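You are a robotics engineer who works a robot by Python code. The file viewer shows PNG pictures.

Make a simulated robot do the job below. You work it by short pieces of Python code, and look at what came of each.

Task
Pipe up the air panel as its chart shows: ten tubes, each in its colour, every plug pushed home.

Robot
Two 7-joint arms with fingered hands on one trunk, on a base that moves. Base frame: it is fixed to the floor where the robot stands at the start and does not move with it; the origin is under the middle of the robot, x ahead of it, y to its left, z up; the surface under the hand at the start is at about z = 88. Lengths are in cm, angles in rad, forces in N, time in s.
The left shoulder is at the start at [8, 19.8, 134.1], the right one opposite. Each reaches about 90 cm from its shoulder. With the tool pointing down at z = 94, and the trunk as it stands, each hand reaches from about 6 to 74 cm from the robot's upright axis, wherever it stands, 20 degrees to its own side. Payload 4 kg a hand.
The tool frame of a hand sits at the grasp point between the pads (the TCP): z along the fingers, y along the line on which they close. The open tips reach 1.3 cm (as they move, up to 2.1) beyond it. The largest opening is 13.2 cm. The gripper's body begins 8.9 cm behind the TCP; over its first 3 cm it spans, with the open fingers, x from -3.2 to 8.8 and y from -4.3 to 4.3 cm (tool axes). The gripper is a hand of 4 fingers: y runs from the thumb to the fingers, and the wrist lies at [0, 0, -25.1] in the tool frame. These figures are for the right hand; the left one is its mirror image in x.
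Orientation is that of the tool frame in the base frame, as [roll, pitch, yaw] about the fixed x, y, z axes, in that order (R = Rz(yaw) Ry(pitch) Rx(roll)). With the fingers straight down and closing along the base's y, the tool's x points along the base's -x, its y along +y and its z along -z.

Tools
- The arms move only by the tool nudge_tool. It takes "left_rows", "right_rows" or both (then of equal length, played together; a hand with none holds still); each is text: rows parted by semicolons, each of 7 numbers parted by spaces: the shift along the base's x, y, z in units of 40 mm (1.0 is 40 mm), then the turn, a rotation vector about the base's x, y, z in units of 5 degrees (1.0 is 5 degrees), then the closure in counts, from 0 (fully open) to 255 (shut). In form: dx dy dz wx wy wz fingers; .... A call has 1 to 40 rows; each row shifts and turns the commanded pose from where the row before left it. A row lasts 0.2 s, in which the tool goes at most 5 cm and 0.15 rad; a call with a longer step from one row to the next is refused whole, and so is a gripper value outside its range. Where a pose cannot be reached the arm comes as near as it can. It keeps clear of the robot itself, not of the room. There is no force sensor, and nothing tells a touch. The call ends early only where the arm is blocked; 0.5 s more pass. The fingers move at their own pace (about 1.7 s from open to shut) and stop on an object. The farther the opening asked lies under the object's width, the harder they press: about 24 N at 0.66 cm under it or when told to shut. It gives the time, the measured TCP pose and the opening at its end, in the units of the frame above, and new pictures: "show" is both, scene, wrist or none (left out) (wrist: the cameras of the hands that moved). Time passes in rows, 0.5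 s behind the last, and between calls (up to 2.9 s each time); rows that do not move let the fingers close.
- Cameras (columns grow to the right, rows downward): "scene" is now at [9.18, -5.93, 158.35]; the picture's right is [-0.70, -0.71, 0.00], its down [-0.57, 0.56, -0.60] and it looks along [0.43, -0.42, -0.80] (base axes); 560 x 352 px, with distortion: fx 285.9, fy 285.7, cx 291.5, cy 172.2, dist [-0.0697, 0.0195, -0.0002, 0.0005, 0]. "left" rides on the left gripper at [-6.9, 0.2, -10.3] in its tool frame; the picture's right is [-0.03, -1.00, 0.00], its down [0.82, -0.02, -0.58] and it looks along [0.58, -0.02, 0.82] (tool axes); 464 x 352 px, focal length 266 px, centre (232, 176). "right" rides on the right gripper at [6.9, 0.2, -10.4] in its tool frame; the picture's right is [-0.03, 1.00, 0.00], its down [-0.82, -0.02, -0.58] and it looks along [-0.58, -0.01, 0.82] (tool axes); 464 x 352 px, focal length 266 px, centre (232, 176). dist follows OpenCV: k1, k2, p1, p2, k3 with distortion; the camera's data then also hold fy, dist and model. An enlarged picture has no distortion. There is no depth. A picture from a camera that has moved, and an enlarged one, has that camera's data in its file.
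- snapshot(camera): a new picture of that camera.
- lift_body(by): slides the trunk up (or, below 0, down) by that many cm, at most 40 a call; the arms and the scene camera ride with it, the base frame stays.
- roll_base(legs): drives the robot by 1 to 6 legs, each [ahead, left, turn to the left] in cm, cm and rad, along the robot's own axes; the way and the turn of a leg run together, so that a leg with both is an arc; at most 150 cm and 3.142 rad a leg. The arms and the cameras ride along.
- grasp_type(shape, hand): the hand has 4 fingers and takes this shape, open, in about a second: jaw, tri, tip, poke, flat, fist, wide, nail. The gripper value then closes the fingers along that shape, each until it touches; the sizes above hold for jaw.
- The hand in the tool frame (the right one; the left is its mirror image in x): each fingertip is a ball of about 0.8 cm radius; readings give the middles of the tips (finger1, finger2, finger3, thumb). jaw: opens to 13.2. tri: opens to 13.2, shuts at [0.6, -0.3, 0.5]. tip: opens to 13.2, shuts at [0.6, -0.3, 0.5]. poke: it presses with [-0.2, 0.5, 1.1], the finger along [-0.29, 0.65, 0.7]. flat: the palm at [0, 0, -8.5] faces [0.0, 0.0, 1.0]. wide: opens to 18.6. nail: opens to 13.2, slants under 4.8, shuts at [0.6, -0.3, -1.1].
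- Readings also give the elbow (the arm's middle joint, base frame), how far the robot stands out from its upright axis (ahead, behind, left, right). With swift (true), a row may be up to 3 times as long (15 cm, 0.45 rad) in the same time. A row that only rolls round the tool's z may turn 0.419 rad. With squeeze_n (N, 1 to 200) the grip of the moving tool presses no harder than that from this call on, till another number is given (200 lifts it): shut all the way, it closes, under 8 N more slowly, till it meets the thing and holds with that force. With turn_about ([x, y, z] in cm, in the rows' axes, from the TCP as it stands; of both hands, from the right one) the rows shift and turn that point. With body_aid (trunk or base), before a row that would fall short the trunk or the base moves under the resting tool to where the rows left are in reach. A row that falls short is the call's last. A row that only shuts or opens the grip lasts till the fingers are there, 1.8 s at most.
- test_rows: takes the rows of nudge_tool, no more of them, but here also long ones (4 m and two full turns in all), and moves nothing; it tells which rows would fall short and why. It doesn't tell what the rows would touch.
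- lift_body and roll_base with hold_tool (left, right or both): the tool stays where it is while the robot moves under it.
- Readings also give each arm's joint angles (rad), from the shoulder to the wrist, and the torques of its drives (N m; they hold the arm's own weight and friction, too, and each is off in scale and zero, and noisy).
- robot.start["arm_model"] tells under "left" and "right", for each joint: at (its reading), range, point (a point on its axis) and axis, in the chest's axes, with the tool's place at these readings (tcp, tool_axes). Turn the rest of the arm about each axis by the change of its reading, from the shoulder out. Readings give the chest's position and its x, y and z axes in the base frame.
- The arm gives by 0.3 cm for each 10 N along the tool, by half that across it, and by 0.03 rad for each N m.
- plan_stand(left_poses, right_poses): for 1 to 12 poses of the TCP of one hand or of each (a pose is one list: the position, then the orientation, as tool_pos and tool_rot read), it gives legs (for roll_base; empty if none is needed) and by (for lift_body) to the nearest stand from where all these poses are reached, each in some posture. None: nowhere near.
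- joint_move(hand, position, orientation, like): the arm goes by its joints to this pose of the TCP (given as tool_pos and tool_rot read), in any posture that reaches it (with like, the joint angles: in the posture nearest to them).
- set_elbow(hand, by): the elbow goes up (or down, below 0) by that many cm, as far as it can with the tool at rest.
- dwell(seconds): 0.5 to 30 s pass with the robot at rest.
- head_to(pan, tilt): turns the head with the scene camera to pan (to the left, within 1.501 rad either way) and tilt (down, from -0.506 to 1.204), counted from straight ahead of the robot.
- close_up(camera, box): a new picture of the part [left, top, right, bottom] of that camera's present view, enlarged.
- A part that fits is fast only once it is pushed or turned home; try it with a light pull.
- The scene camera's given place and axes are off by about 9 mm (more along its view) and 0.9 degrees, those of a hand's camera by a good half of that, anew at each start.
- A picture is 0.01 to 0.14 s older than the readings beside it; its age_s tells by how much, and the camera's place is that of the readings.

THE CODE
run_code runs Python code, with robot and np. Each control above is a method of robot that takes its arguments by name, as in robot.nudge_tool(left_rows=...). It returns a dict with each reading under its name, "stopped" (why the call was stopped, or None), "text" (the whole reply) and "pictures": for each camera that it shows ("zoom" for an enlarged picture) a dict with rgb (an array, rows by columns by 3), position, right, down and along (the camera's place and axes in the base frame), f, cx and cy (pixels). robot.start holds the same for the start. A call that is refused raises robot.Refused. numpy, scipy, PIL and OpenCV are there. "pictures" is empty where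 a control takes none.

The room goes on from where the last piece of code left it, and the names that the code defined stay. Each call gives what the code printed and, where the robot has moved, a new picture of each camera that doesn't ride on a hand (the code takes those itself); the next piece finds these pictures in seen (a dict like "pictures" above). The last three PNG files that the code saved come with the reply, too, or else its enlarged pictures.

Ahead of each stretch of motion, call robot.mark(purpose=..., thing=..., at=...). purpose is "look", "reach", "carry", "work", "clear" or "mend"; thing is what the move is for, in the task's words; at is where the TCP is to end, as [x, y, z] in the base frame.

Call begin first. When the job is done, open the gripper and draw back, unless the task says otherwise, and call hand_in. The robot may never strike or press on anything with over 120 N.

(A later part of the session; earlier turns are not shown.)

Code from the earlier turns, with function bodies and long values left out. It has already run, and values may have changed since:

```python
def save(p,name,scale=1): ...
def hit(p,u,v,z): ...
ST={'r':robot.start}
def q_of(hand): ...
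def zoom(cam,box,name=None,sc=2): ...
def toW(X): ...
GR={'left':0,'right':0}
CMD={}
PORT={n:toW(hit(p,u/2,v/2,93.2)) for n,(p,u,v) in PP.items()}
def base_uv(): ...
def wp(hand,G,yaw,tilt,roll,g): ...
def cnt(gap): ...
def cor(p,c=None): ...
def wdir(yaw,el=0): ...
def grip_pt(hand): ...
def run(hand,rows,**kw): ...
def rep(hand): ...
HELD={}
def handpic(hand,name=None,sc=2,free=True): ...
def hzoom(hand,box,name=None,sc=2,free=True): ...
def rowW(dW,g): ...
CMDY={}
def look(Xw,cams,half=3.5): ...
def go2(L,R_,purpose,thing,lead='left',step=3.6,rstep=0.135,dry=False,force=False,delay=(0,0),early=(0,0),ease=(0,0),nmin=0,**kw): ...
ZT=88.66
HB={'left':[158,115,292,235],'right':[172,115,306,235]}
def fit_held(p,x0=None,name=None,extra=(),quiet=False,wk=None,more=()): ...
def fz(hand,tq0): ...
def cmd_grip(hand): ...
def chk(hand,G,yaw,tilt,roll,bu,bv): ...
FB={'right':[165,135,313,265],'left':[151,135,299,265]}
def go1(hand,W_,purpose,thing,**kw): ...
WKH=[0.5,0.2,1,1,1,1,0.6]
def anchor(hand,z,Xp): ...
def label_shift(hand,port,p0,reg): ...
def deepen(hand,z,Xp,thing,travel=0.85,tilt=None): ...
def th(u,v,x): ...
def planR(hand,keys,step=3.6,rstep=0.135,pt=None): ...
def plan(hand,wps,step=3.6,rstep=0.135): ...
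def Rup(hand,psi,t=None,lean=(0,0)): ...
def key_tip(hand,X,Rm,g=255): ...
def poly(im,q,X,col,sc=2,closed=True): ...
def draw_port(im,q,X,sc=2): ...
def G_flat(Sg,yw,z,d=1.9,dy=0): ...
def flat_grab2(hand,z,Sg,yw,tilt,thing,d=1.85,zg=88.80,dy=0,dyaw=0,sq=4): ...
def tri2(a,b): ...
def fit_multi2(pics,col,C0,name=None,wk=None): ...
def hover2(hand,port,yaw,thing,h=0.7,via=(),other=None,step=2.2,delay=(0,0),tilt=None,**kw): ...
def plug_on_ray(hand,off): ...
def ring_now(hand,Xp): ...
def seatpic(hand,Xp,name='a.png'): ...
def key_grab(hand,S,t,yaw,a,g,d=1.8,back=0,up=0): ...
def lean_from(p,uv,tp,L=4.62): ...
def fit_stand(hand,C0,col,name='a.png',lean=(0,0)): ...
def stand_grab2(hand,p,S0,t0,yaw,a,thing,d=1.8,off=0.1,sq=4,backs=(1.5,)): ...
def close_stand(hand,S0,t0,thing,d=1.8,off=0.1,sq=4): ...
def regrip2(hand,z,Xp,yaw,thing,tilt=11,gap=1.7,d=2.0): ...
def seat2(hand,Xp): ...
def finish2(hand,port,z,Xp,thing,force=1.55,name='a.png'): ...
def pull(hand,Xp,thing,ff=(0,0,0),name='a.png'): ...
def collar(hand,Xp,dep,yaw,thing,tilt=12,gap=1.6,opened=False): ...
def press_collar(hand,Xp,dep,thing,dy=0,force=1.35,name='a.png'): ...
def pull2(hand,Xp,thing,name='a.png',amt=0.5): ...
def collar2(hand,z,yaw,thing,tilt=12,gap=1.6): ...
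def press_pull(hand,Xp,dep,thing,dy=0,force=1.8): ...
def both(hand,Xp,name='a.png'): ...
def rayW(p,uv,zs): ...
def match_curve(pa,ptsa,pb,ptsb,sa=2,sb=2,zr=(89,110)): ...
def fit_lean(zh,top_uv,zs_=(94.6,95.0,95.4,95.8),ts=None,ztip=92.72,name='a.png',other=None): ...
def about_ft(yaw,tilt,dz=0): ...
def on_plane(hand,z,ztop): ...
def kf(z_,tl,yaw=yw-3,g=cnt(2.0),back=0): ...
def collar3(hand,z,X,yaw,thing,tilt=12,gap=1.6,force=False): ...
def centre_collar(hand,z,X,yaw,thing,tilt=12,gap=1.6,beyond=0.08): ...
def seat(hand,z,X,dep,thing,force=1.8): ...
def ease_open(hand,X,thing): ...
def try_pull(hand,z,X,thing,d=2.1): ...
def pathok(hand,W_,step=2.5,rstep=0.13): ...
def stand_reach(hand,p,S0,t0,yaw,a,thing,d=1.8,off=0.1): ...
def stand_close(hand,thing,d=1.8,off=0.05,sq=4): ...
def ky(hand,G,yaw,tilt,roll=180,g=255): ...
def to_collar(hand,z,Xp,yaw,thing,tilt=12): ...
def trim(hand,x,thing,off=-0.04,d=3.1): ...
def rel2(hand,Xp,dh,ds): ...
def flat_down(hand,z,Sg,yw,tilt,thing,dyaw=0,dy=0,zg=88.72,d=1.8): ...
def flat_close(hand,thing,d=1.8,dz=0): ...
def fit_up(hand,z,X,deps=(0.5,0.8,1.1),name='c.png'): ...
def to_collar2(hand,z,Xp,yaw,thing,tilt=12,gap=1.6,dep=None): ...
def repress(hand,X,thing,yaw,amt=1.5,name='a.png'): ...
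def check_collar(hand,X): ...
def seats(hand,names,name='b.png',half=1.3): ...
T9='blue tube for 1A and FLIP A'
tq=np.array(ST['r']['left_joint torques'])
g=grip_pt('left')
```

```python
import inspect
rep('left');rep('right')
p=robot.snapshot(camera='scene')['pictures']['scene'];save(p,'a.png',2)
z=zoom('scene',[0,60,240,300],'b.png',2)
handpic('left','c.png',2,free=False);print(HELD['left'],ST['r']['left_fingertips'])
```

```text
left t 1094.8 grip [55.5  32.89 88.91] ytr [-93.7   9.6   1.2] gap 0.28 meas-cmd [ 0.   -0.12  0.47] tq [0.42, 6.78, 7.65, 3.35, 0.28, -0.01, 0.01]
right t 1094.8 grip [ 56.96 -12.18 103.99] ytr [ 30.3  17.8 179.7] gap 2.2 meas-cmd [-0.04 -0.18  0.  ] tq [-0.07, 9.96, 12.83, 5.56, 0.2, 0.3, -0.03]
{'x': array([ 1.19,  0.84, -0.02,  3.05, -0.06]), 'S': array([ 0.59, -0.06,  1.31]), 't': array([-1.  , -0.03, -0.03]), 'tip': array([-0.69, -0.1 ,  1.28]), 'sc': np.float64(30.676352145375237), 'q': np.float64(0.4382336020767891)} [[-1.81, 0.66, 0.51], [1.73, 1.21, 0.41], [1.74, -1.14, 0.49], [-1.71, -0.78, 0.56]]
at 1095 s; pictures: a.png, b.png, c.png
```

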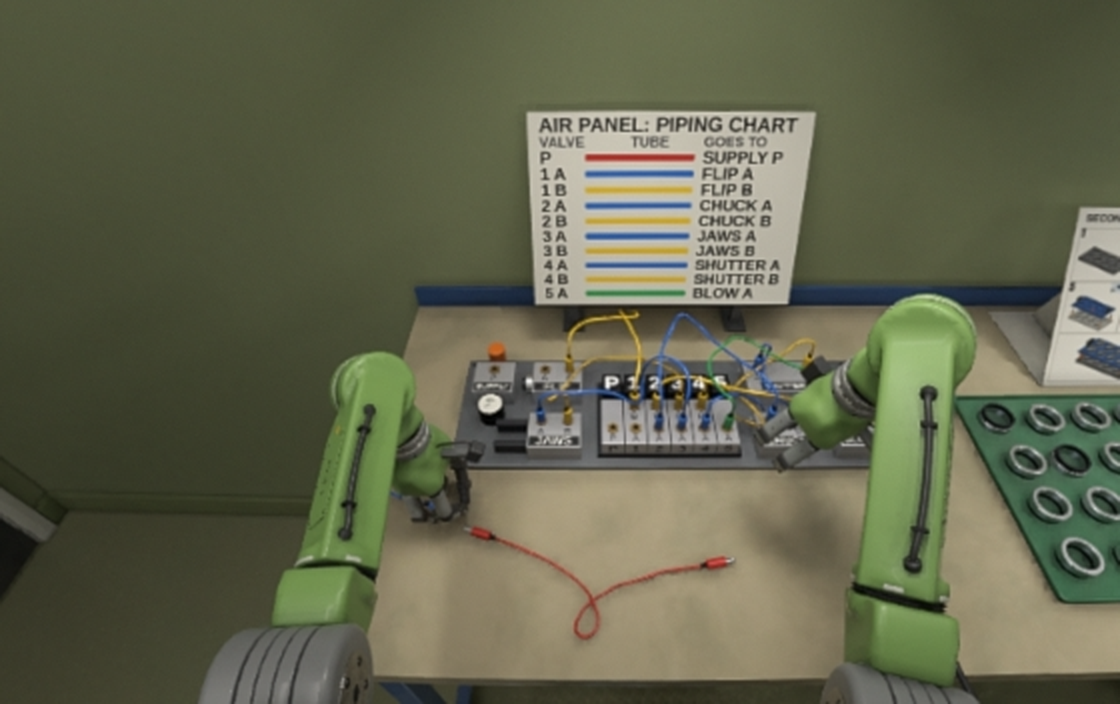

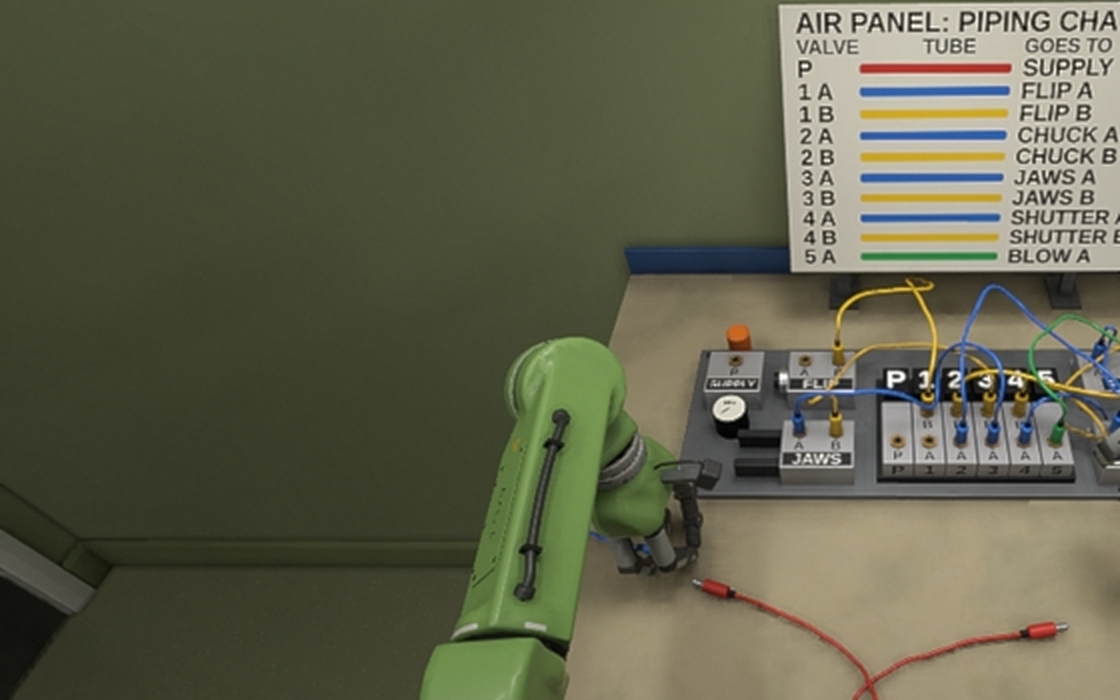

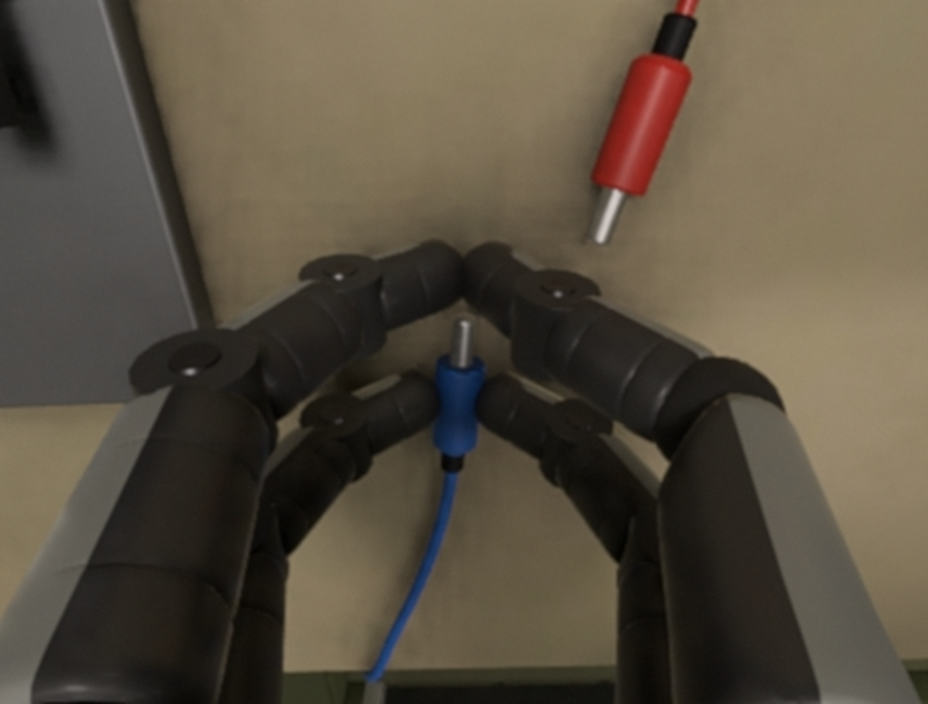

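```python
print(cmd_grip('left'),CMDY.get('left'),GR, base_uv())
W1=[wp('left',[55.5,32.95,88.78],-94,25,0,255),wp('left',[55.5,32.95,88.78],-95,72,0,255)]
print(pathok('left',W1))
for G,yw,tl,ro in [((55.5,33,88.8),-95,72,0),((55,40,91),-90,75,0),((55,45.5,95),-85,80,0),((55,45.5,110),-80,98,0),((55,45.5,125),-75,120,5),((55,45.5,138),-73,134,5),((52,45.5,138),-73,134,5),((55,30,138),-73,134,5),((56,14,138),-73,134,5),((56,14,134.5),-73,134,5)]:
    print(G,yw,tl,chk('left',G,yw,tl,ro,*base_uv()[:2]))
```

```text
[55.5  33.   88.43] [np.float64(-95.00000000000001), np.float64(9.999999999999975), np.float64(0.0)] {'left': 255, 'right': 214} [  4.36  12.71 135.99]
(True, 11, 'Dmax 64 outmin 13.5 bend 109')
(55.5, 33, 88.8) -95 72 (True, array([ 64.,  24.,  29.,  31., 112., 109.]))
(55, 40, 91) -90 75 (True, array([ 65.,  28.,  30.,  37., 117., 109.]))
(55, 45.5, 95) -85 80 (True, array([ 66.,  29.,  29.,  39., 118., 116.]))
(55, 45.5, 110) -80 98 (True, array([ 61.,  25.,  25.,  38., 118., 126.]))
(55, 45.5, 125) -75 120 (False, array([ 56.,  20.,  22.,  34., 115., 116.]))
(55, 45.5, 138) -73 134 (False, array([ 51.,  19.,  22.,  32., 114.,  96.]))
(52, 45.5, 138) -73 134 (False, array([ 49.,  17.,  20.,  32., 112.,  95.]))
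(55, 30, 138) -73 134 (False, array([ 43.,  12.,  19.,  25., 109.,  78.]))
(56, 14, 138) -73 134 (False, array([ 41.,  10.,  18.,  20., 108.,  61.]))
(56, 14, 134.5) -73 134 (False, array([ 42.,   9.,  17.,  20., 108.,  65.]))
at 1095 s; pictures: none, as the robot has not moved
```

```python
tq=np.array(ST['r']['left_joint torques'])
W1=[wp('left',[55.4,32.95,88.8],-94,18,0,255),wp('left',[55.2,32.9,88.8],-95,72,0,255)]
r=go1('left',W1,'mend',T9,rstep=0.1,force=True)
rep('left');print(ST['r']['left_fingertips'][1:3])
z=hzoom('left',FB['left'],free=False);fit_held(z,[1.1,0.2,0,18/30,0],'a.png',wk=[1,1,0.6,1,1,1,1]);print(on_plane('left',z,ZT-0.28))
```

```text
left t 1097.9 grip [55.18 32.97 88.96] ytr [-95.   72.3  -0.1] gap 0.22 meas-cmd [-0.01  0.08  0.16] tq [0.92, 14.81, 8.68, 2.61, 0.23, -0.17, 0.09]
left t 1097.9 grip [55.18 32.97 88.96] ytr [-95.   72.3  -0.1] gap 0.22 meas-cmd [-0.01  0.08  0.16] tq [0.92, 14.81, 8.68, 2.61, 0.23, -0.17, 0.09]
[[1.73, 1.21, 0.41], [1.74, -1.14, 0.49]]
left held: d 1.26 off 0.59 y 0.03 a 18.7 b -5.1 q 0.69
in tool: d 1.13 off 0.40 y 0.02 a 18.7 b -5.1
(array([55.02, 31.89, 88.64]), array([-0.18, -0.98,  0.02]))
at 1098 s; pictures: scene, a.png
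```

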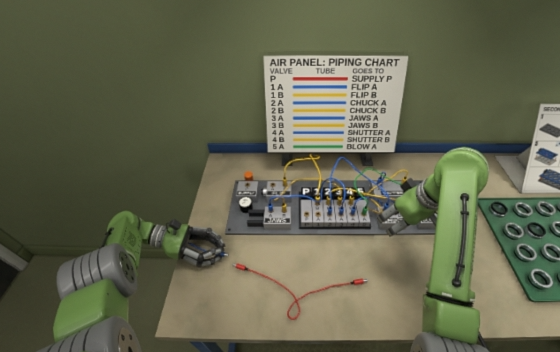

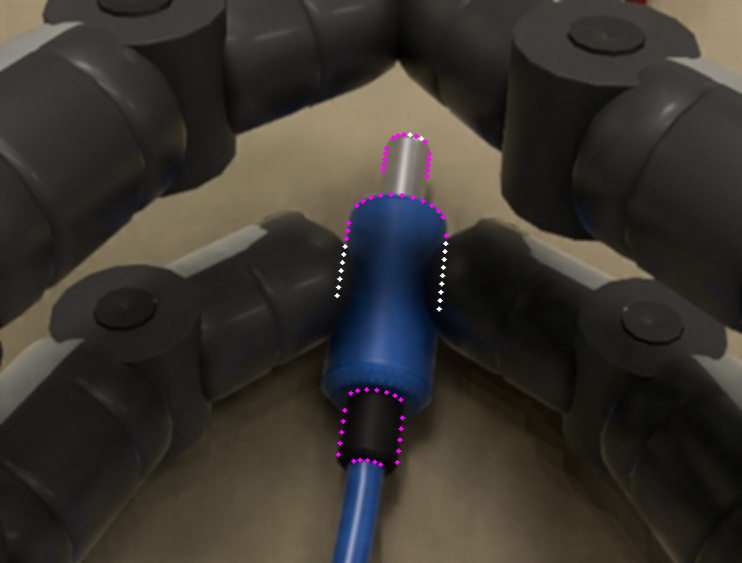

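```python
W1=[wp('left',[55.1,32.9,89.5],-95,72,0,255),wp('left',[54.3,33.5,92.5],-92,76,0,255)]
r=go1('left',W1,'carry',T9,step=1.0,force=True)
print(ST['r']['left_fingertips'][1:3])
z=hzoom('left',FB['left'],free=False);fit_held(z,HELD['left']['x'],'a.png',wk=[1,1,0.6,1,1,1,1])
W2=[wp('left',[52.5,36,100],-86,85,0,255),wp('left',[52,40,110],-80,98,0,255),wp('left',[53,43.5,125],-75,120,5,255),wp('left',[54,43.5,139],-73,134,5,255)]
print(pathok('left',W2))
```

```text
left t 1099.6 grip [54.28 33.47 92.63] ytr [-92.1  75.9   0. ] gap 0.22 meas-cmd [-0.02 -0.03  0.13] tq [0.99, 15.42, 10.51, 4.1, 1.22, 0.47, 0.02]
[[1.73, 1.21, 0.41], [1.74, -1.14, 0.49]]
left held: d 1.21 off 0.67 y 0.01 a 24.4 b -5.1 q 0.72
(True, 22, 'Dmax 61 outmin 16.9 bend 123')
at 1101 s; pictures: scene, a.png
```

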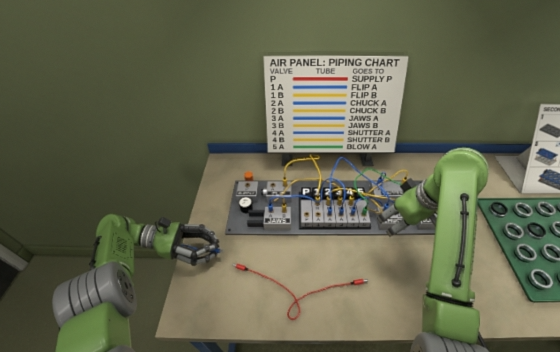

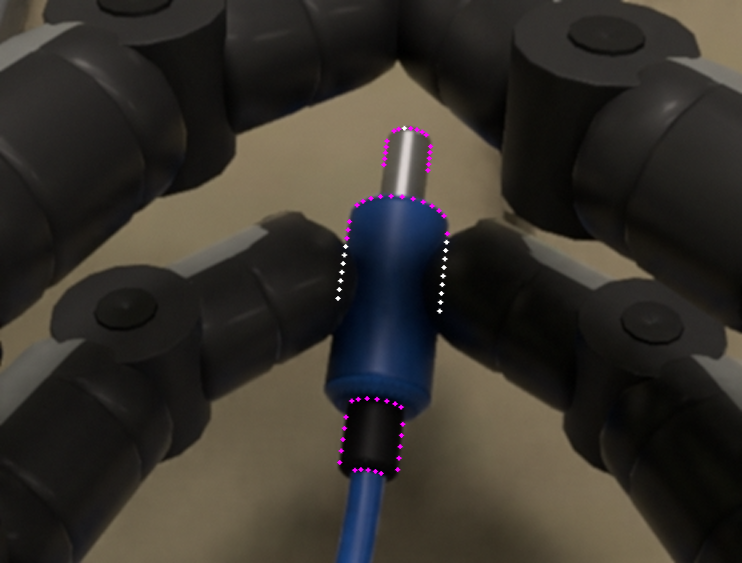

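```python
for W2 in ([wp('left',[54,34,100],-80,85,0,255),wp('left',[54,37,110],-72,98,0,255),wp('left',[54,43,125],-72,120,5,255),wp('left',[54,43.5,139],-73,134,5,255)],
           [wp('left',[53,34,100],-82,88,0,255),wp('left',[53,37,110],-75,103,0,255),wp('left',[54,43,125],-73,122,5,255),wp('left',[54,43.5,139],-73,134,5,255)],
           [wp('left',[54,37,110],-75,103,0,255),wp('left',[54,43,125],-73,122,5,255),wp('left',[54,43.5,139],-73,134,5,255)]):
    print(pathok('left',W2))
```

```text
(False, 22, 'Dmax 60 outmin 13.5 bend 114')
(False, 22, 'Dmax 60 outmin 14.3 bend 116')
(False, 22, 'Dmax 61 outmin 15.1 bend 116')
at 1101 s; pictures: none, as the robot has not moved
```

```python
r=go1('left',W2,'carry',T9,step=2.6,ease=(2,2))
print(ST['r']['left_fingertips'][1:3])
p=robot.snapshot(camera='scene')['pictures']['scene'];save(p,'a.png',2)
z=hzoom('left',FB['left'],free=False);fit_held(z,HELD['left']['x'],'b.png',wk=[1,1,0.6,1,1,1,1])
```

```text
TEST: left hand would fall short: row 15, 16, 17, 18, 19 (row 15: joint 4, 5 at its end (1 is at the shoulder); short by 2.1 cm and 0.052 rad; another posture of the arm reaches the last pose; with body_aid the robot looks for a place from which the rows are in reach)
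left fingertips at the last pose, as now bent (base frame): [[72.0, -3.5, 141.6], [72.7, -6.0, 139.1], [70.3, -5.9, 138.9], [70.8, -3.4, 141.6]]
[[1.73, 1.21, 0.41], [1.74, -1.14, 0.49]]
left held: d 1.20 off 0.64 y 0.01 a 24.3 b -5.2 q 0.73
at 1102 s; pictures: scene, a.png, b.png
```

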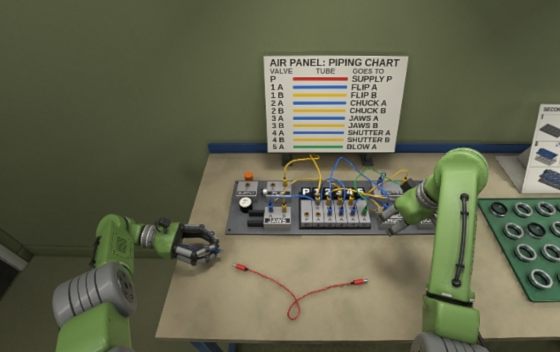

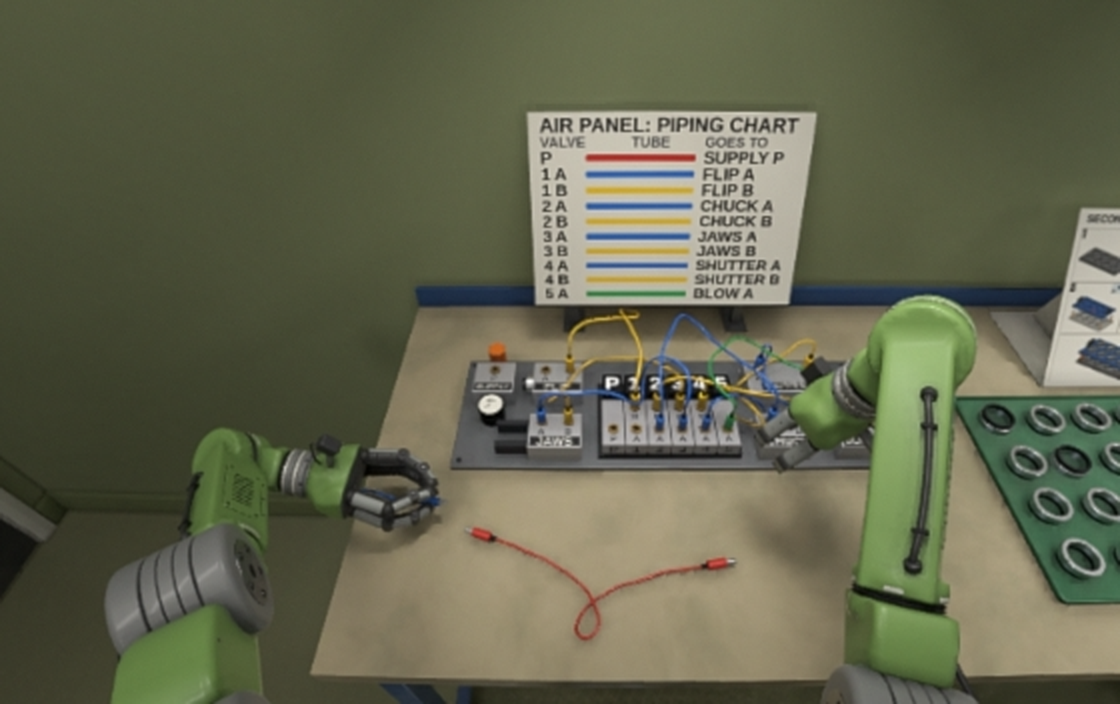

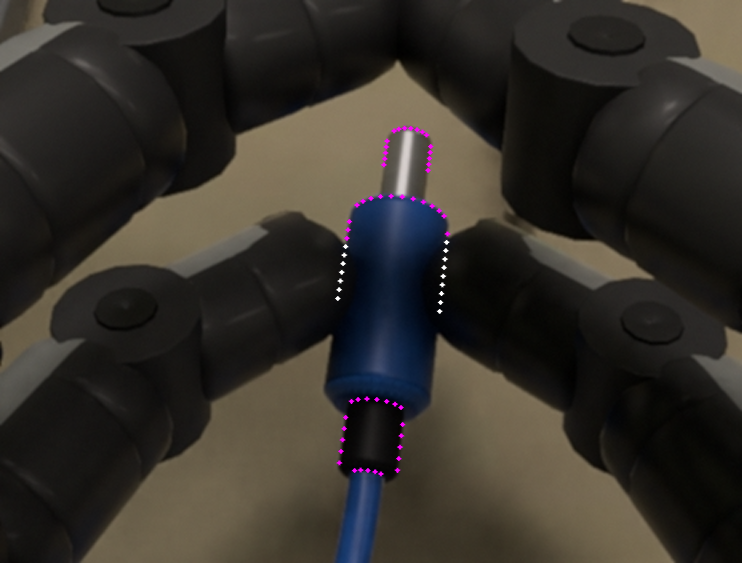

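```python
print(q_of('left').round(2),[np.round(j['range'],2) for j in robot.start['arm_model']['left']['joints']] if 'joints' in robot.start['arm_model']['left'] else robot.start['arm_model']['left'].keys())
for yw,tl,ro,u_ in [(-60,134,5,54),(-60,130,15,54),(-73,125,15,54),(-73,134,20,54),(-50,134,5,56),(-85,134,5,52)]:
    W2=[wp('left',[54,37,110],(yw-80)/2,103,ro/3,255),wp('left',[u_,43,125],yw,tl-12,ro,255),wp('left',[u_,43.5,139],yw,tl,ro,255)]
    print((yw,tl,ro,u_),pathok('left',W2));r=go1('left',W2,'carry',T9,step=2.6,ease=(2,2),dry=True)
```

```text
[ 0.54  0.38  0.72  0.07  2.14 -2.58  0.47] dict_keys(['at', 'range', 'point', 'axis', 'slides', 'tcp', 'tool_axes'])
(-60, 134, 5, 54) (False, 22, 'Dmax 61 outmin 11.8 bend 115')
rows 33 hand gap [43. 43. 42. 44. 49. 53. 55. 56. 56. 56.] min 42.4 tcp dist [47. 47. 48. 50. 56. 63. 67. 68. 68. 68.]
left False D,out,ex,ey,ez,bend
 [[ 61.  22.  27.  31. 114. 111.]
 [ 59.  20.  24.  31. 114. 113.]
 [ 50.  12.  16.  28. 109. 106.]
 [ 45.  14.  18.  29. 110.  85.]
 [ 44.  14.  18.  29. 110.  81.]
 [ 44.  14.  18.  29. 110.  81.]]
(-60, 130, 15, 54) (False, 22, 'Dmax 61 outmin 11.7 bend 115')
rows 33 hand gap [43. 43. 42. 44. 49. 53. 55. 55. 55. 55.] min 42.4 tcp dist [47. 47. 48. 50. 56. 63. 67. 68. 68. 68.]
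left False D,out,ex,ey,ez,bend
 [[ 61.  22.  27.  31. 114. 111.]
 [ 59.  20.  24.  31. 114. 113.]
 [ 50.  12.  16.  28. 109. 106.]
 [ 44.  14.  18.  29. 110.  86.]
 [ 44.  15.  18.  30. 110.  82.]
 [ 44.  15.  18.  30. 110.  82.]]
(-73, 125, 15, 54) (True, 22, 'Dmax 61 outmin 15.5 bend 118')
rows 33 hand gap [43. 43. 42. 44. 49. 54. 55. 56. 56. 56.] min 42.5 tcp dist [47. 47. 48. 50. 56. 63. 67. 68. 68. 68.]
left True D,out,ex,ey,ez,bend
 [[ 61.  22.  27.  31. 114. 111.]
 [ 60.  21.  25.  32. 115. 114.]
 [ 53.  16.  19.  31. 111. 115.]
 [ 49.  19.  21.  33. 113.  99.]
 [ 48.  19.  22.  33. 113.  95.]
 [ 48.  19.  22.  33. 113.  95.]]
(-73, 134, 20, 54) (True, 21, 'Dmax 61 outmin 15.4 bend 117')
rows 33 hand gap [43. 43. 42. 44. 49. 54. 55. 56. 56. 56.] min 42.4 tcp dist [47. 47. 48. 50. 56. 63. 67. 68. 68. 68.]
left True D,out,ex,ey,ez,bend
 [[ 61.  22.  27.  31. 114. 111.]
 [ 59.  21.  25.  31. 115. 113.]
 [ 54.  16.  19.  30. 111. 115.]
 [ 49.  17.  20.  31. 112.  95.]
 [ 48.  17.  21.  31. 112.  91.]
 [ 48.  17.  21.  31. 112.  91.]]
(-50, 134, 5, 56) (False, 22, 'Dmax 60 outmin 9.2 bend 114')
rows 33 hand gap [43. 43. 42. 44. 49. 53. 55. 55. 55. 55.] min 42.4 tcp dist [47. 47. 48. 50. 56. 63. 67. 68. 68. 68.]
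left False D,out,ex,ey,ez,bend
 [[ 61.  22.  27.  31. 114. 111.]
 [ 58.  19.  23.  30. 113. 113.]
 [ 48.   9.  14.  26. 108.  98.]
 [ 43.  12.  17.  28. 109.  76.]
 [ 42.  13.  17.  28. 109.  73.]
 [ 42.  13.  17.  28. 109.  73.]]
(-85, 134, 5, 52) (True, 22, 'Dmax 61 outmin 18.5 bend 124')
rows 33 hand gap [43. 43. 42. 44. 49. 54. 55. 56. 56. 56.] min 42.4 tcp dist [47. 47. 48. 50. 56. 63. 67. 68. 68. 68.]
left True D,out,ex,ey,ez,bend
 [[ 61.  22.  27.  31. 114. 111.]
 [ 60.  22.  26.  32. 115. 114.]
 [ 56.  19.  22.  32. 114. 124.]
 [ 51.  19.  22.  32. 113. 105.]
 [ 50.  19.  23.  32. 114. 100.]
 [ 50.  19.  23.  32. 114. 100.]]
at 1102 s; pictures: none, as the robot has not moved
```

```python
print(np.round(robot.start['arm_model']['left']['range'],2).tolist())
W2=[wp('left',[54,37,110],-68,103,2,255),wp('left',[54,43,125],-58,122,5,255),wp('left',[54.5,43.5,139],-58,134,5,255)]
print(pathok('left',W2))
r=go1('left',W2,'carry',T9,step=2.6,ease=(2,2))
if r:
    print(ST['r']['left_fingertips'][1:3],q_of('left').round(2))
    p=robot.snapshot(camera='scene')['pictures']['scene'];save(p,'a.png',2)
    z=hzoom('left',FB['left'],free=False);fit_held(z,HELD['left']['x'],'b.png',wk=[1,1,0.6,1,1,1,1])
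```

```text
[[-1.87, 1.87], [-1.15, 2.16], [-0.45, 1.66], [0.03, 2.57], [-2.86, 2.86], [-2.86, 2.86], [-3.0, 3.0]]
(False, 22, 'Dmax 61 outmin 11.0 bend 114')
left t 1109.8 grip [ 54.4   43.49 139.04] ytr [-57.8 134.1   5. ] gap 0.21 meas-cmd [-0.11 -0.01  0.04] tq [0.39, 10.46, 11.72, 5.31, 1.01, 0.44, 0.14]
[[1.77, 1.09, 0.49], [1.74, -1.14, 0.49]] [ 0.72 -0.27  1.34  0.89  2.86 -1.7   0.81]
left held: d 1.14 off 0.69 y -0.00 a 31.1 b -2.9 q 0.66
at 1110 s; pictures: scene, a.png, b.png
```

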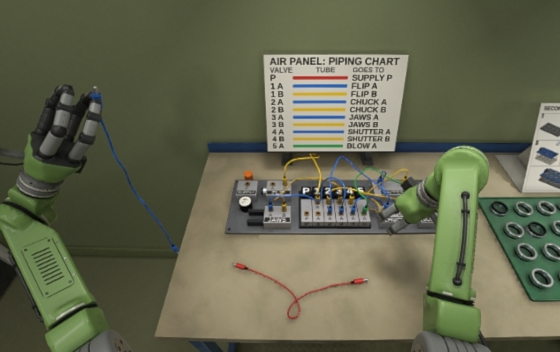

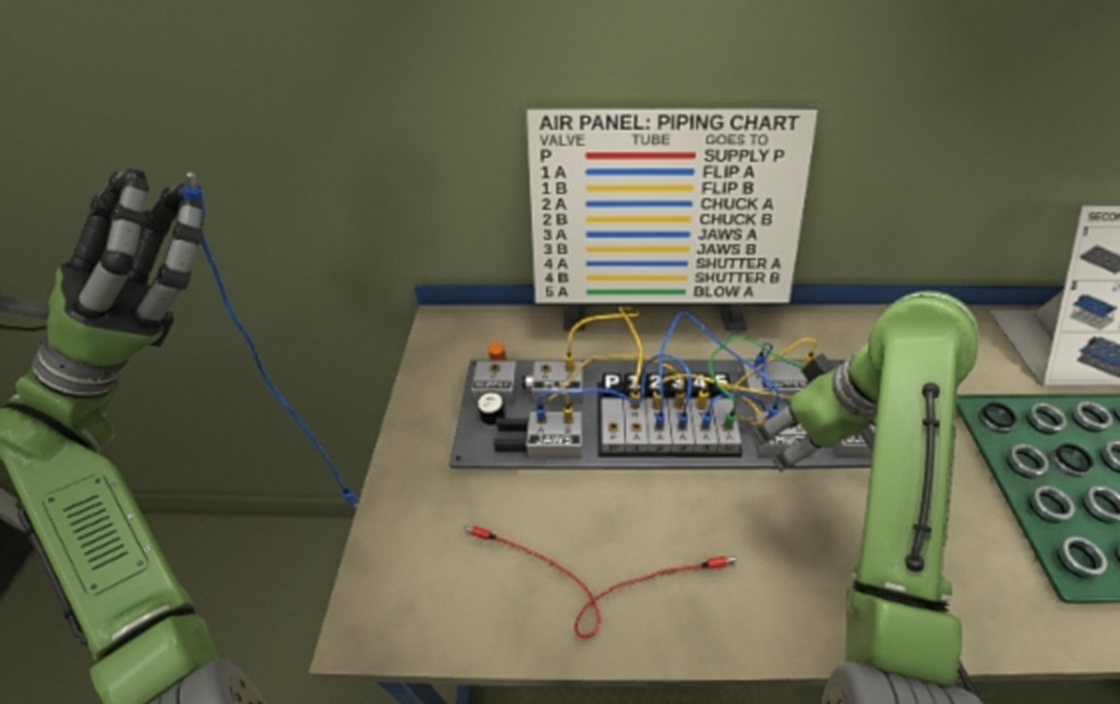

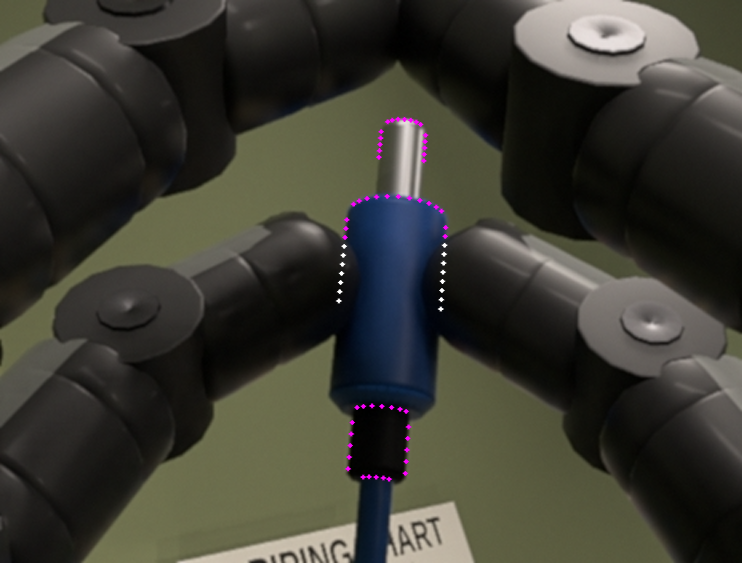

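```python
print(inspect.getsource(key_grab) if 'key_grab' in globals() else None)
WL=[wp('left',[56.5,19,138.5],-68,134,5,255),wp('left',[56.8,16,137.2],-70,134,5,255),wp('left',[56.8,15.5,135.0],-70,134,5,255)]
WR=[wp('right',[53,2,98],45,16,180,cnt(2.1))]
print(pathok('left',WL),pathok('right',WR))
r=go2(WL,WR,'carry',T9,lead='left',step=2.0,ease=(2,2))
if r:
    print(ST['r']['left_fingertips'][1:3],q_of('left').round(2))
    p=robot.snapshot(camera='scene')['pictures']['scene'];save(p,'a.png',2)
    z=hzoom('left',FB['left'],free=False);fit_held(z,HELD['left']['x'],'b.png',wk=[1,1,0.6,1,1,1,1])
    zs=look(np.array([55.5,18,90]),['scene'],7)[0];save(zs,'c.png',2)
```

```text
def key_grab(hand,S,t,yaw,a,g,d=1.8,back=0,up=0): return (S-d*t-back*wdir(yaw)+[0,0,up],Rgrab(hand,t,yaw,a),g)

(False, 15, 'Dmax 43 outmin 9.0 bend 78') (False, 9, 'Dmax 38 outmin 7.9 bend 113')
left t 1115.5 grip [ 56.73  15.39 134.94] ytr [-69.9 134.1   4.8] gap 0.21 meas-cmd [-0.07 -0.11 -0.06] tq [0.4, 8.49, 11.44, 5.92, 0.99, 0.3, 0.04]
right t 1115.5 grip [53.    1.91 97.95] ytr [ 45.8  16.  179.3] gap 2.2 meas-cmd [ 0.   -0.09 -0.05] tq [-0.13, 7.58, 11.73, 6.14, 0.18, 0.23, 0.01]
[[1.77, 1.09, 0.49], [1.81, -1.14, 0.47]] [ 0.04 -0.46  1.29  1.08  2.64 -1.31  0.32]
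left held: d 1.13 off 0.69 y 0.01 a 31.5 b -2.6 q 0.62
at 1116 s; pictures: scene, a.png, b.png, c.png
```

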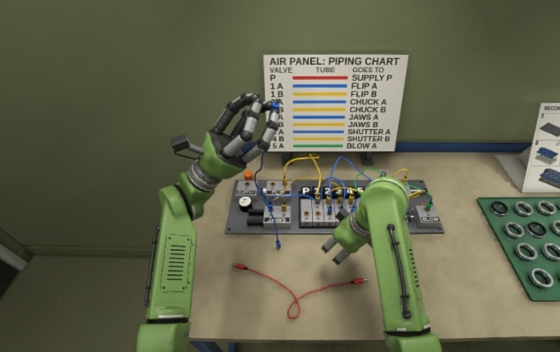

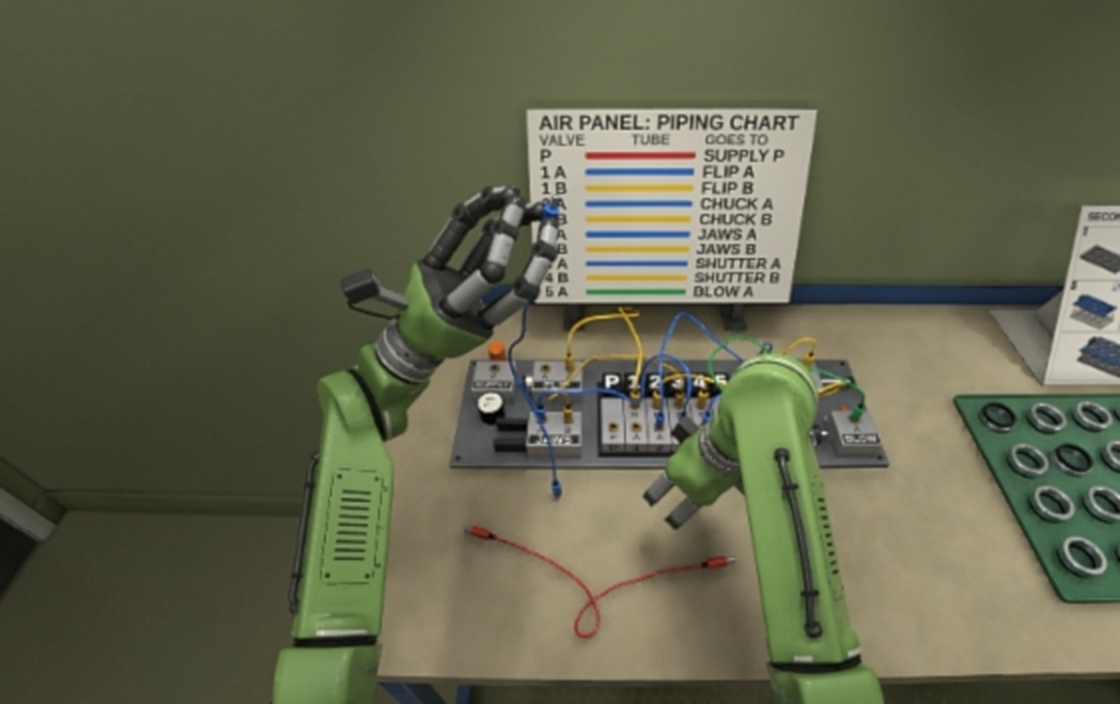

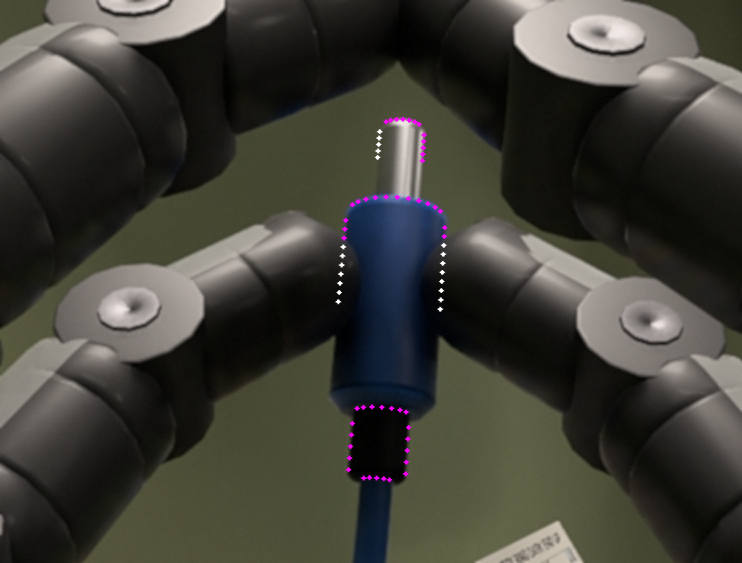

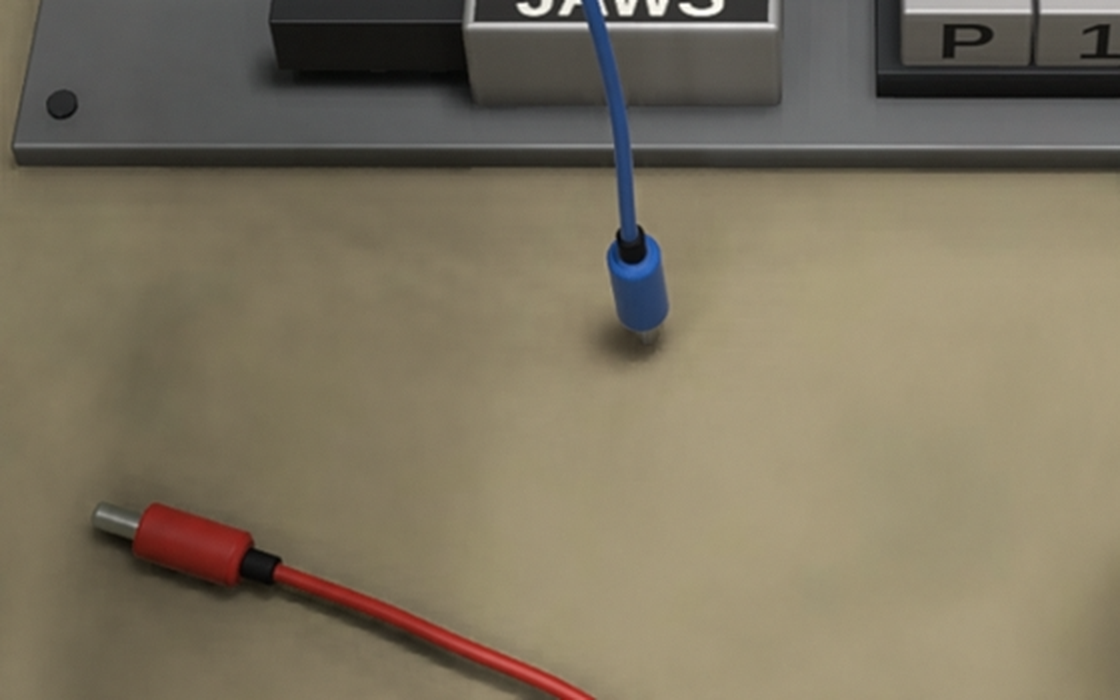

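```python
q=cor(zs);tipb=toW(hit(q,648/2,342/2,88.05));C0=toW(hit(q,638/2,285/2,90.6));print(tipb,C0)
WR=[wp('right',np.r_[(C0-4.2*wdir(50))[:2],92.2],50,15,180,cnt(2.1))]
print(pathok('right',WR))
r=go1('right',WR,'reach',T9,step=2.2)
if r: z,S0,t0=fit_stand('right',C0,'b',lean=(0,0))
```

```text
[56.65 16.05 88.05] [56.76 16.19 90.6 ]
(False, 7, 'Dmax 43 outmin 7.9 bend 105')
right t 1118.3 grip [54.12 12.78 92.2 ] ytr [ 51.2  15.1 178.6] gap 2.2 meas-cmd [ 0.06 -0.19 -0.01] tq [0.51, 9.83, 12.22, 6.31, 0.19, 0.12, 0.05]
shoulder [56.8  16.26 89.35] axis [-0.01 -0.05 -1.  ] lean 3 q 0.92
at 1118 s; pictures: scene, a.png
```

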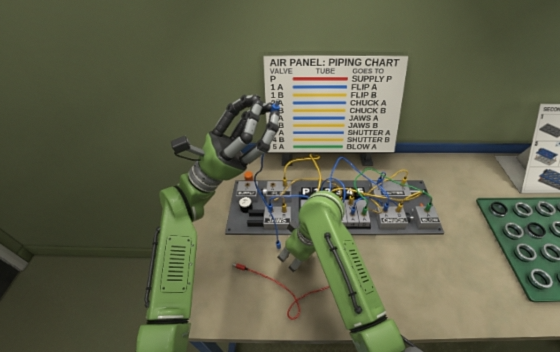

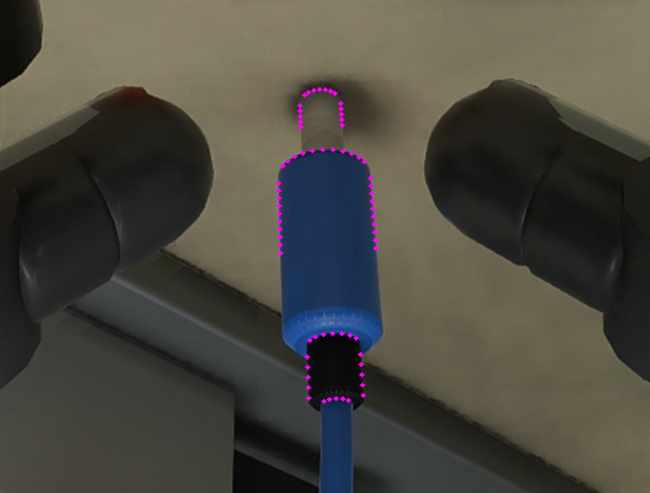

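```python
z=stand_reach('right',z,S0,t0,50,16,T9)
```

```text
right t 1119.8 grip [56.91 16.18 91.15] ytr [ 44.8  13.3 185.2] gap 2.2 meas-cmd [ 0.15 -0.09 -0.  ] tq [-0.43, 11.18, 12.14, 6.81, 0.05, 0.27, -0.02]
in tool: d 1.78 off 0.08 y 0.07 a 16.0 b -0.1
right held: d 1.73 off 0.14 y 0.01 a 15.6 b -0.2 q 0.94
in tool: d 1.81 off 0.23 y 0.01 a 15.6 b -0.2
at 1120 s; pictures: scene, a.png
```

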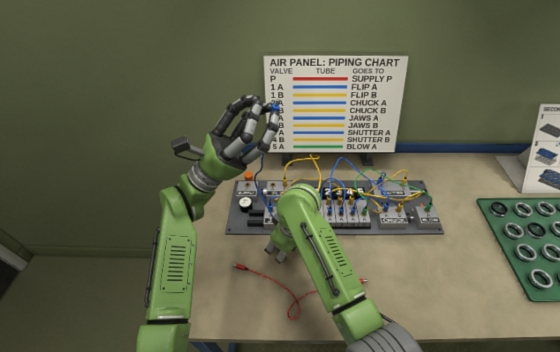

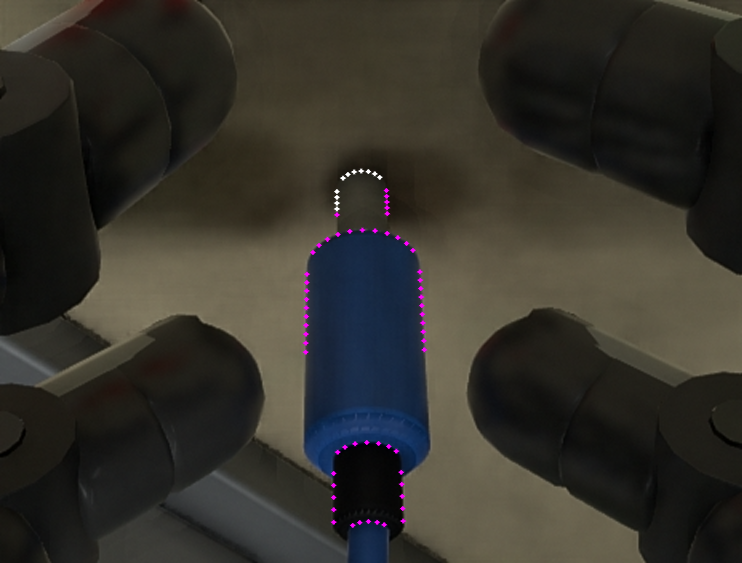

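```python
print(stand_close('right',T9,off=0.05))
z=hzoom('left',FB['left'],free=False);fit_held(z,HELD['left']['x'],'b.png',wk=[1,1,0.6,1,1,1,1]);print(ST['r']['left_fingertips'][1:3])
```

```text
right held: d 1.73 off -0.21 y -0.03 a 15.4 b 0.3 q 0.91
[[-1.77, 1.15, 0.51], [-1.77, -1.18, 0.5]]
in tool: d 1.72 off -0.22 y -0.03 a 15.4 b 0.3
True
left held: d 1.13 off 0.68 y 0.01 a 31.3 b -2.5 q 0.61
[[1.77, 1.09, 0.49], [1.81, -1.14, 0.47]]
at 1121 s; pictures: scene, a.png, b.png
```

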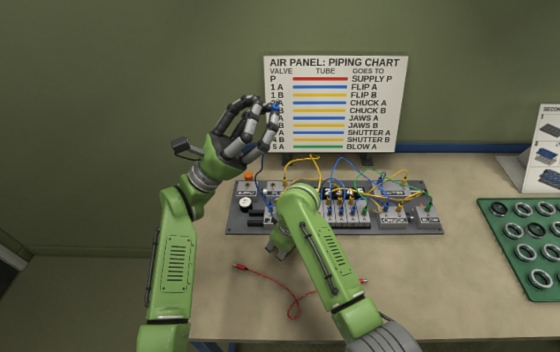

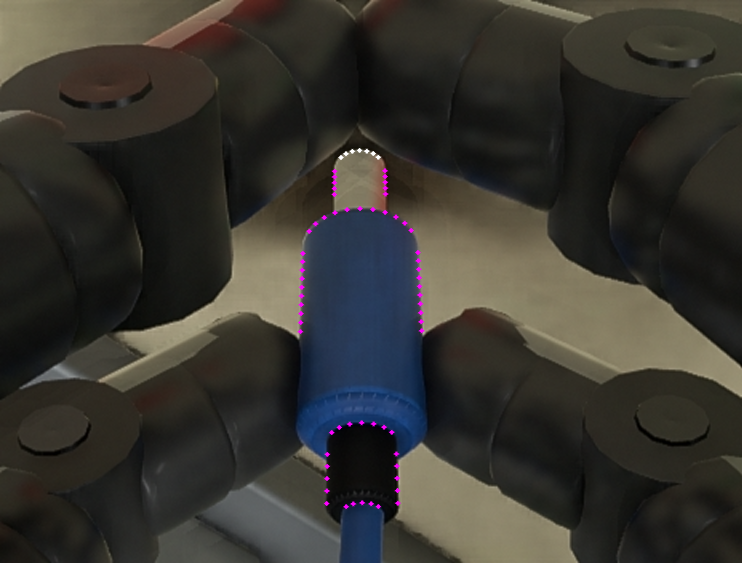

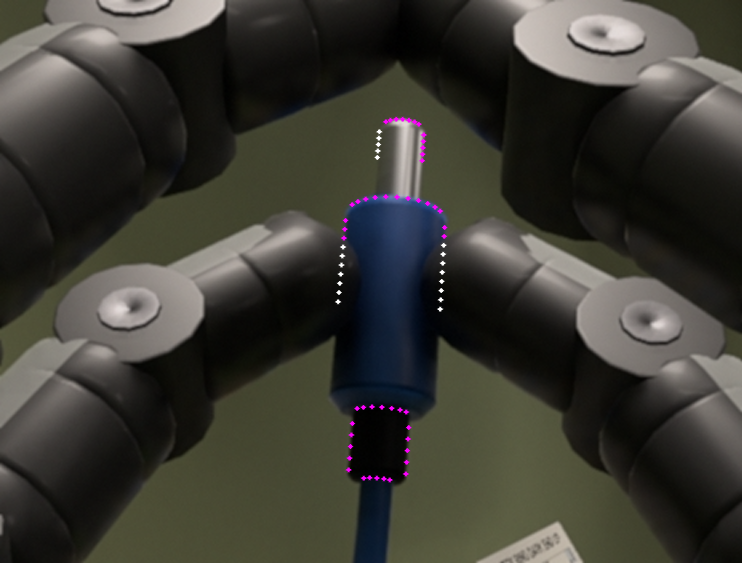

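```python
print(base_uv())
for bv in (13,8,4,0,-4):
    print(bv,'1A',chk('right',PORT['1A']+[0,0,3],-27,15,180,4.4,bv),'FA',chk('left',PORT['FA']+[0,0,2],-35,18,180,4.4,bv),chk('left',PORT['FA']+[0,0,2],-20,18,180,4.4,bv))
zs=look(np.array([72,12,93]),['scene'],11)[0];save(zs,'a.png',2)
```

```text
[  4.52  12.84 135.95]
13 1A (False, array([ 51.,  19.,  26.,  14., 113.,  93.])) FA (False, array([ 61.,  28.,  35.,  16., 123.,  66.])) (False, array([ 60.,  27.,  34.,  15., 123.,  64.]))
8 1A (False, array([ 53.,  20.,  26.,  12., 115.,  91.])) FA (False, array([ 60.,  27.,  35.,  18., 123.,  67.])) (False, array([ 59.,  26.,  34.,  17., 122.,  66.]))
4 1A (False, array([ 54.,  22.,  27.,  10., 116.,  89.])) FA (False, array([ 60.,  27.,  35.,  20., 123.,  68.])) (False, array([ 59.,  26.,  33.,  19., 122.,  68.]))
0 1A (False, array([ 56.,  24.,  28.,   7., 118.,  86.])) FA (False, array([ 60.,  27.,  35.,  22., 123.,  69.])) (False, array([ 59.,  26.,  33.,  21., 122.,  68.]))
-4 1A (False, array([ 58.,  26.,  29.,   5., 121.,  81.])) FA (False, array([ 61.,  28.,  35.,  24., 123.,  70.])) (False, array([ 59.,  26.,  34.,  23., 122.,  68.]))
at 1121 s; pictures: a.png
```

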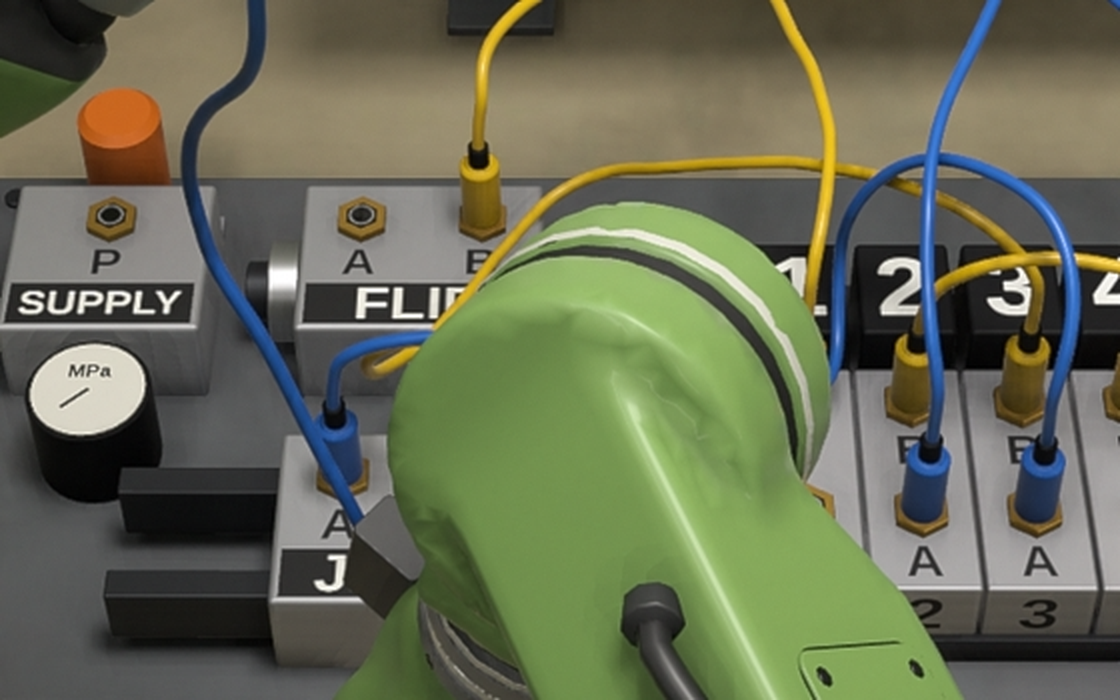

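```python
WR=[wp('right',[57.5,13,96],40,15,182,255),wp('right',[61,4,102],5,15,180,255),wp('right',[63.5,3.5,103],-20,15,180,255)]
WL=[wp('left',[56.5,20,127],-68,105,35,255),wp('left',[56,24,116],-48,65,115,255),wp('left',[56,25.5,107],-15,23,180,255)]
print(pathok('left',WL),pathok('right',WR))
go2(WL,WR,'carry',T9,lead='right',step=2.5,rstep=0.13,early=(0,10),ease=(1,1),dry=True)
```

```text
(False, 29, 'Dmax 41 outmin 4.1 bend 111') (False, 14, 'Dmax 47 outmin 12.9 bend 106')
rows 46 hand gap [ 8.  8.  8. 10. 12. 12. 12. 12. 12. 12. 12.] min 7.9 tcp dist [45. 44. 40. 32. 28. 25. 23. 23. 23. 23. 23.]
left False D,out,ex,ey,ez,bend
 [[ 41.   9.  17.  20. 108.  63.]
 [ 40.   8.  16.  21. 108.  69.]
 [ 33.   6.  13.  22. 107.  86.]
 [ 30.   8.  15.  19. 107. 103.]
 [ 33.  11.  18.  18. 108. 111.]
 [ 33.  11.  18.  18. 108. 111.]]
right False D,out,ex,ey,ez,bend
 [[ 48.  13.  20.  14. 110.  89.]
 [ 45.  13.  20.  15. 109.  95.]
 [ 44.  16.  23.  15. 111. 106.]
 [ 46.  18.  25.  14. 113. 106.]
 [ 46.  18.  25.  14. 113. 106.]
 [ 46.  18.  25.  14. 113. 106.]]
at 1121 s; pictures: none, as the robot has not moved
```

```python
r=go2(WL,WR,'carry',T9,lead='right',step=2.5,rstep=0.13,early=(0,10),ease=(1,1))
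if r:
    print(ST['r']['left_fingertips'][1:3],ST['r']['right_fingertips'][1:3])
    p=robot.snapshot(camera='scene')['pictures']['scene'];save(p,'a.png',2)
    z=hzoom('left',HB['left'],free=False);fit_held(z,HELD['left']['x'],'b.png',wk=WKH)
    z=hzoom('right',HB['right'],free=False);fit_held(z,HELD['right']['x'],'c.png',wk=WKH)
```

```text
Traceback (most recent call last):
  File "code459", line 2, in <module>
    r=go2(WL,WR,'carry',T9,lead='right',step=2.5,rstep=0.13,early=(0,10),ease=(1,1))
  File "code88", line 22, in run2
    r=upd(robot.nudge_tool(**{h+'_rows':txt(rows[h][i:i+40]) for h in rows},**kw))
          ~~~~~~~~~~~~~~~~^^^^^^^^^^^^^^^^^^^^^^^^^^^^^^^^^^^^^^^^^^^^^^^^^^^^^^^
Refused: row 22 steps farther than a row can; nothing moved
at 1121 s; pictures: scene
```

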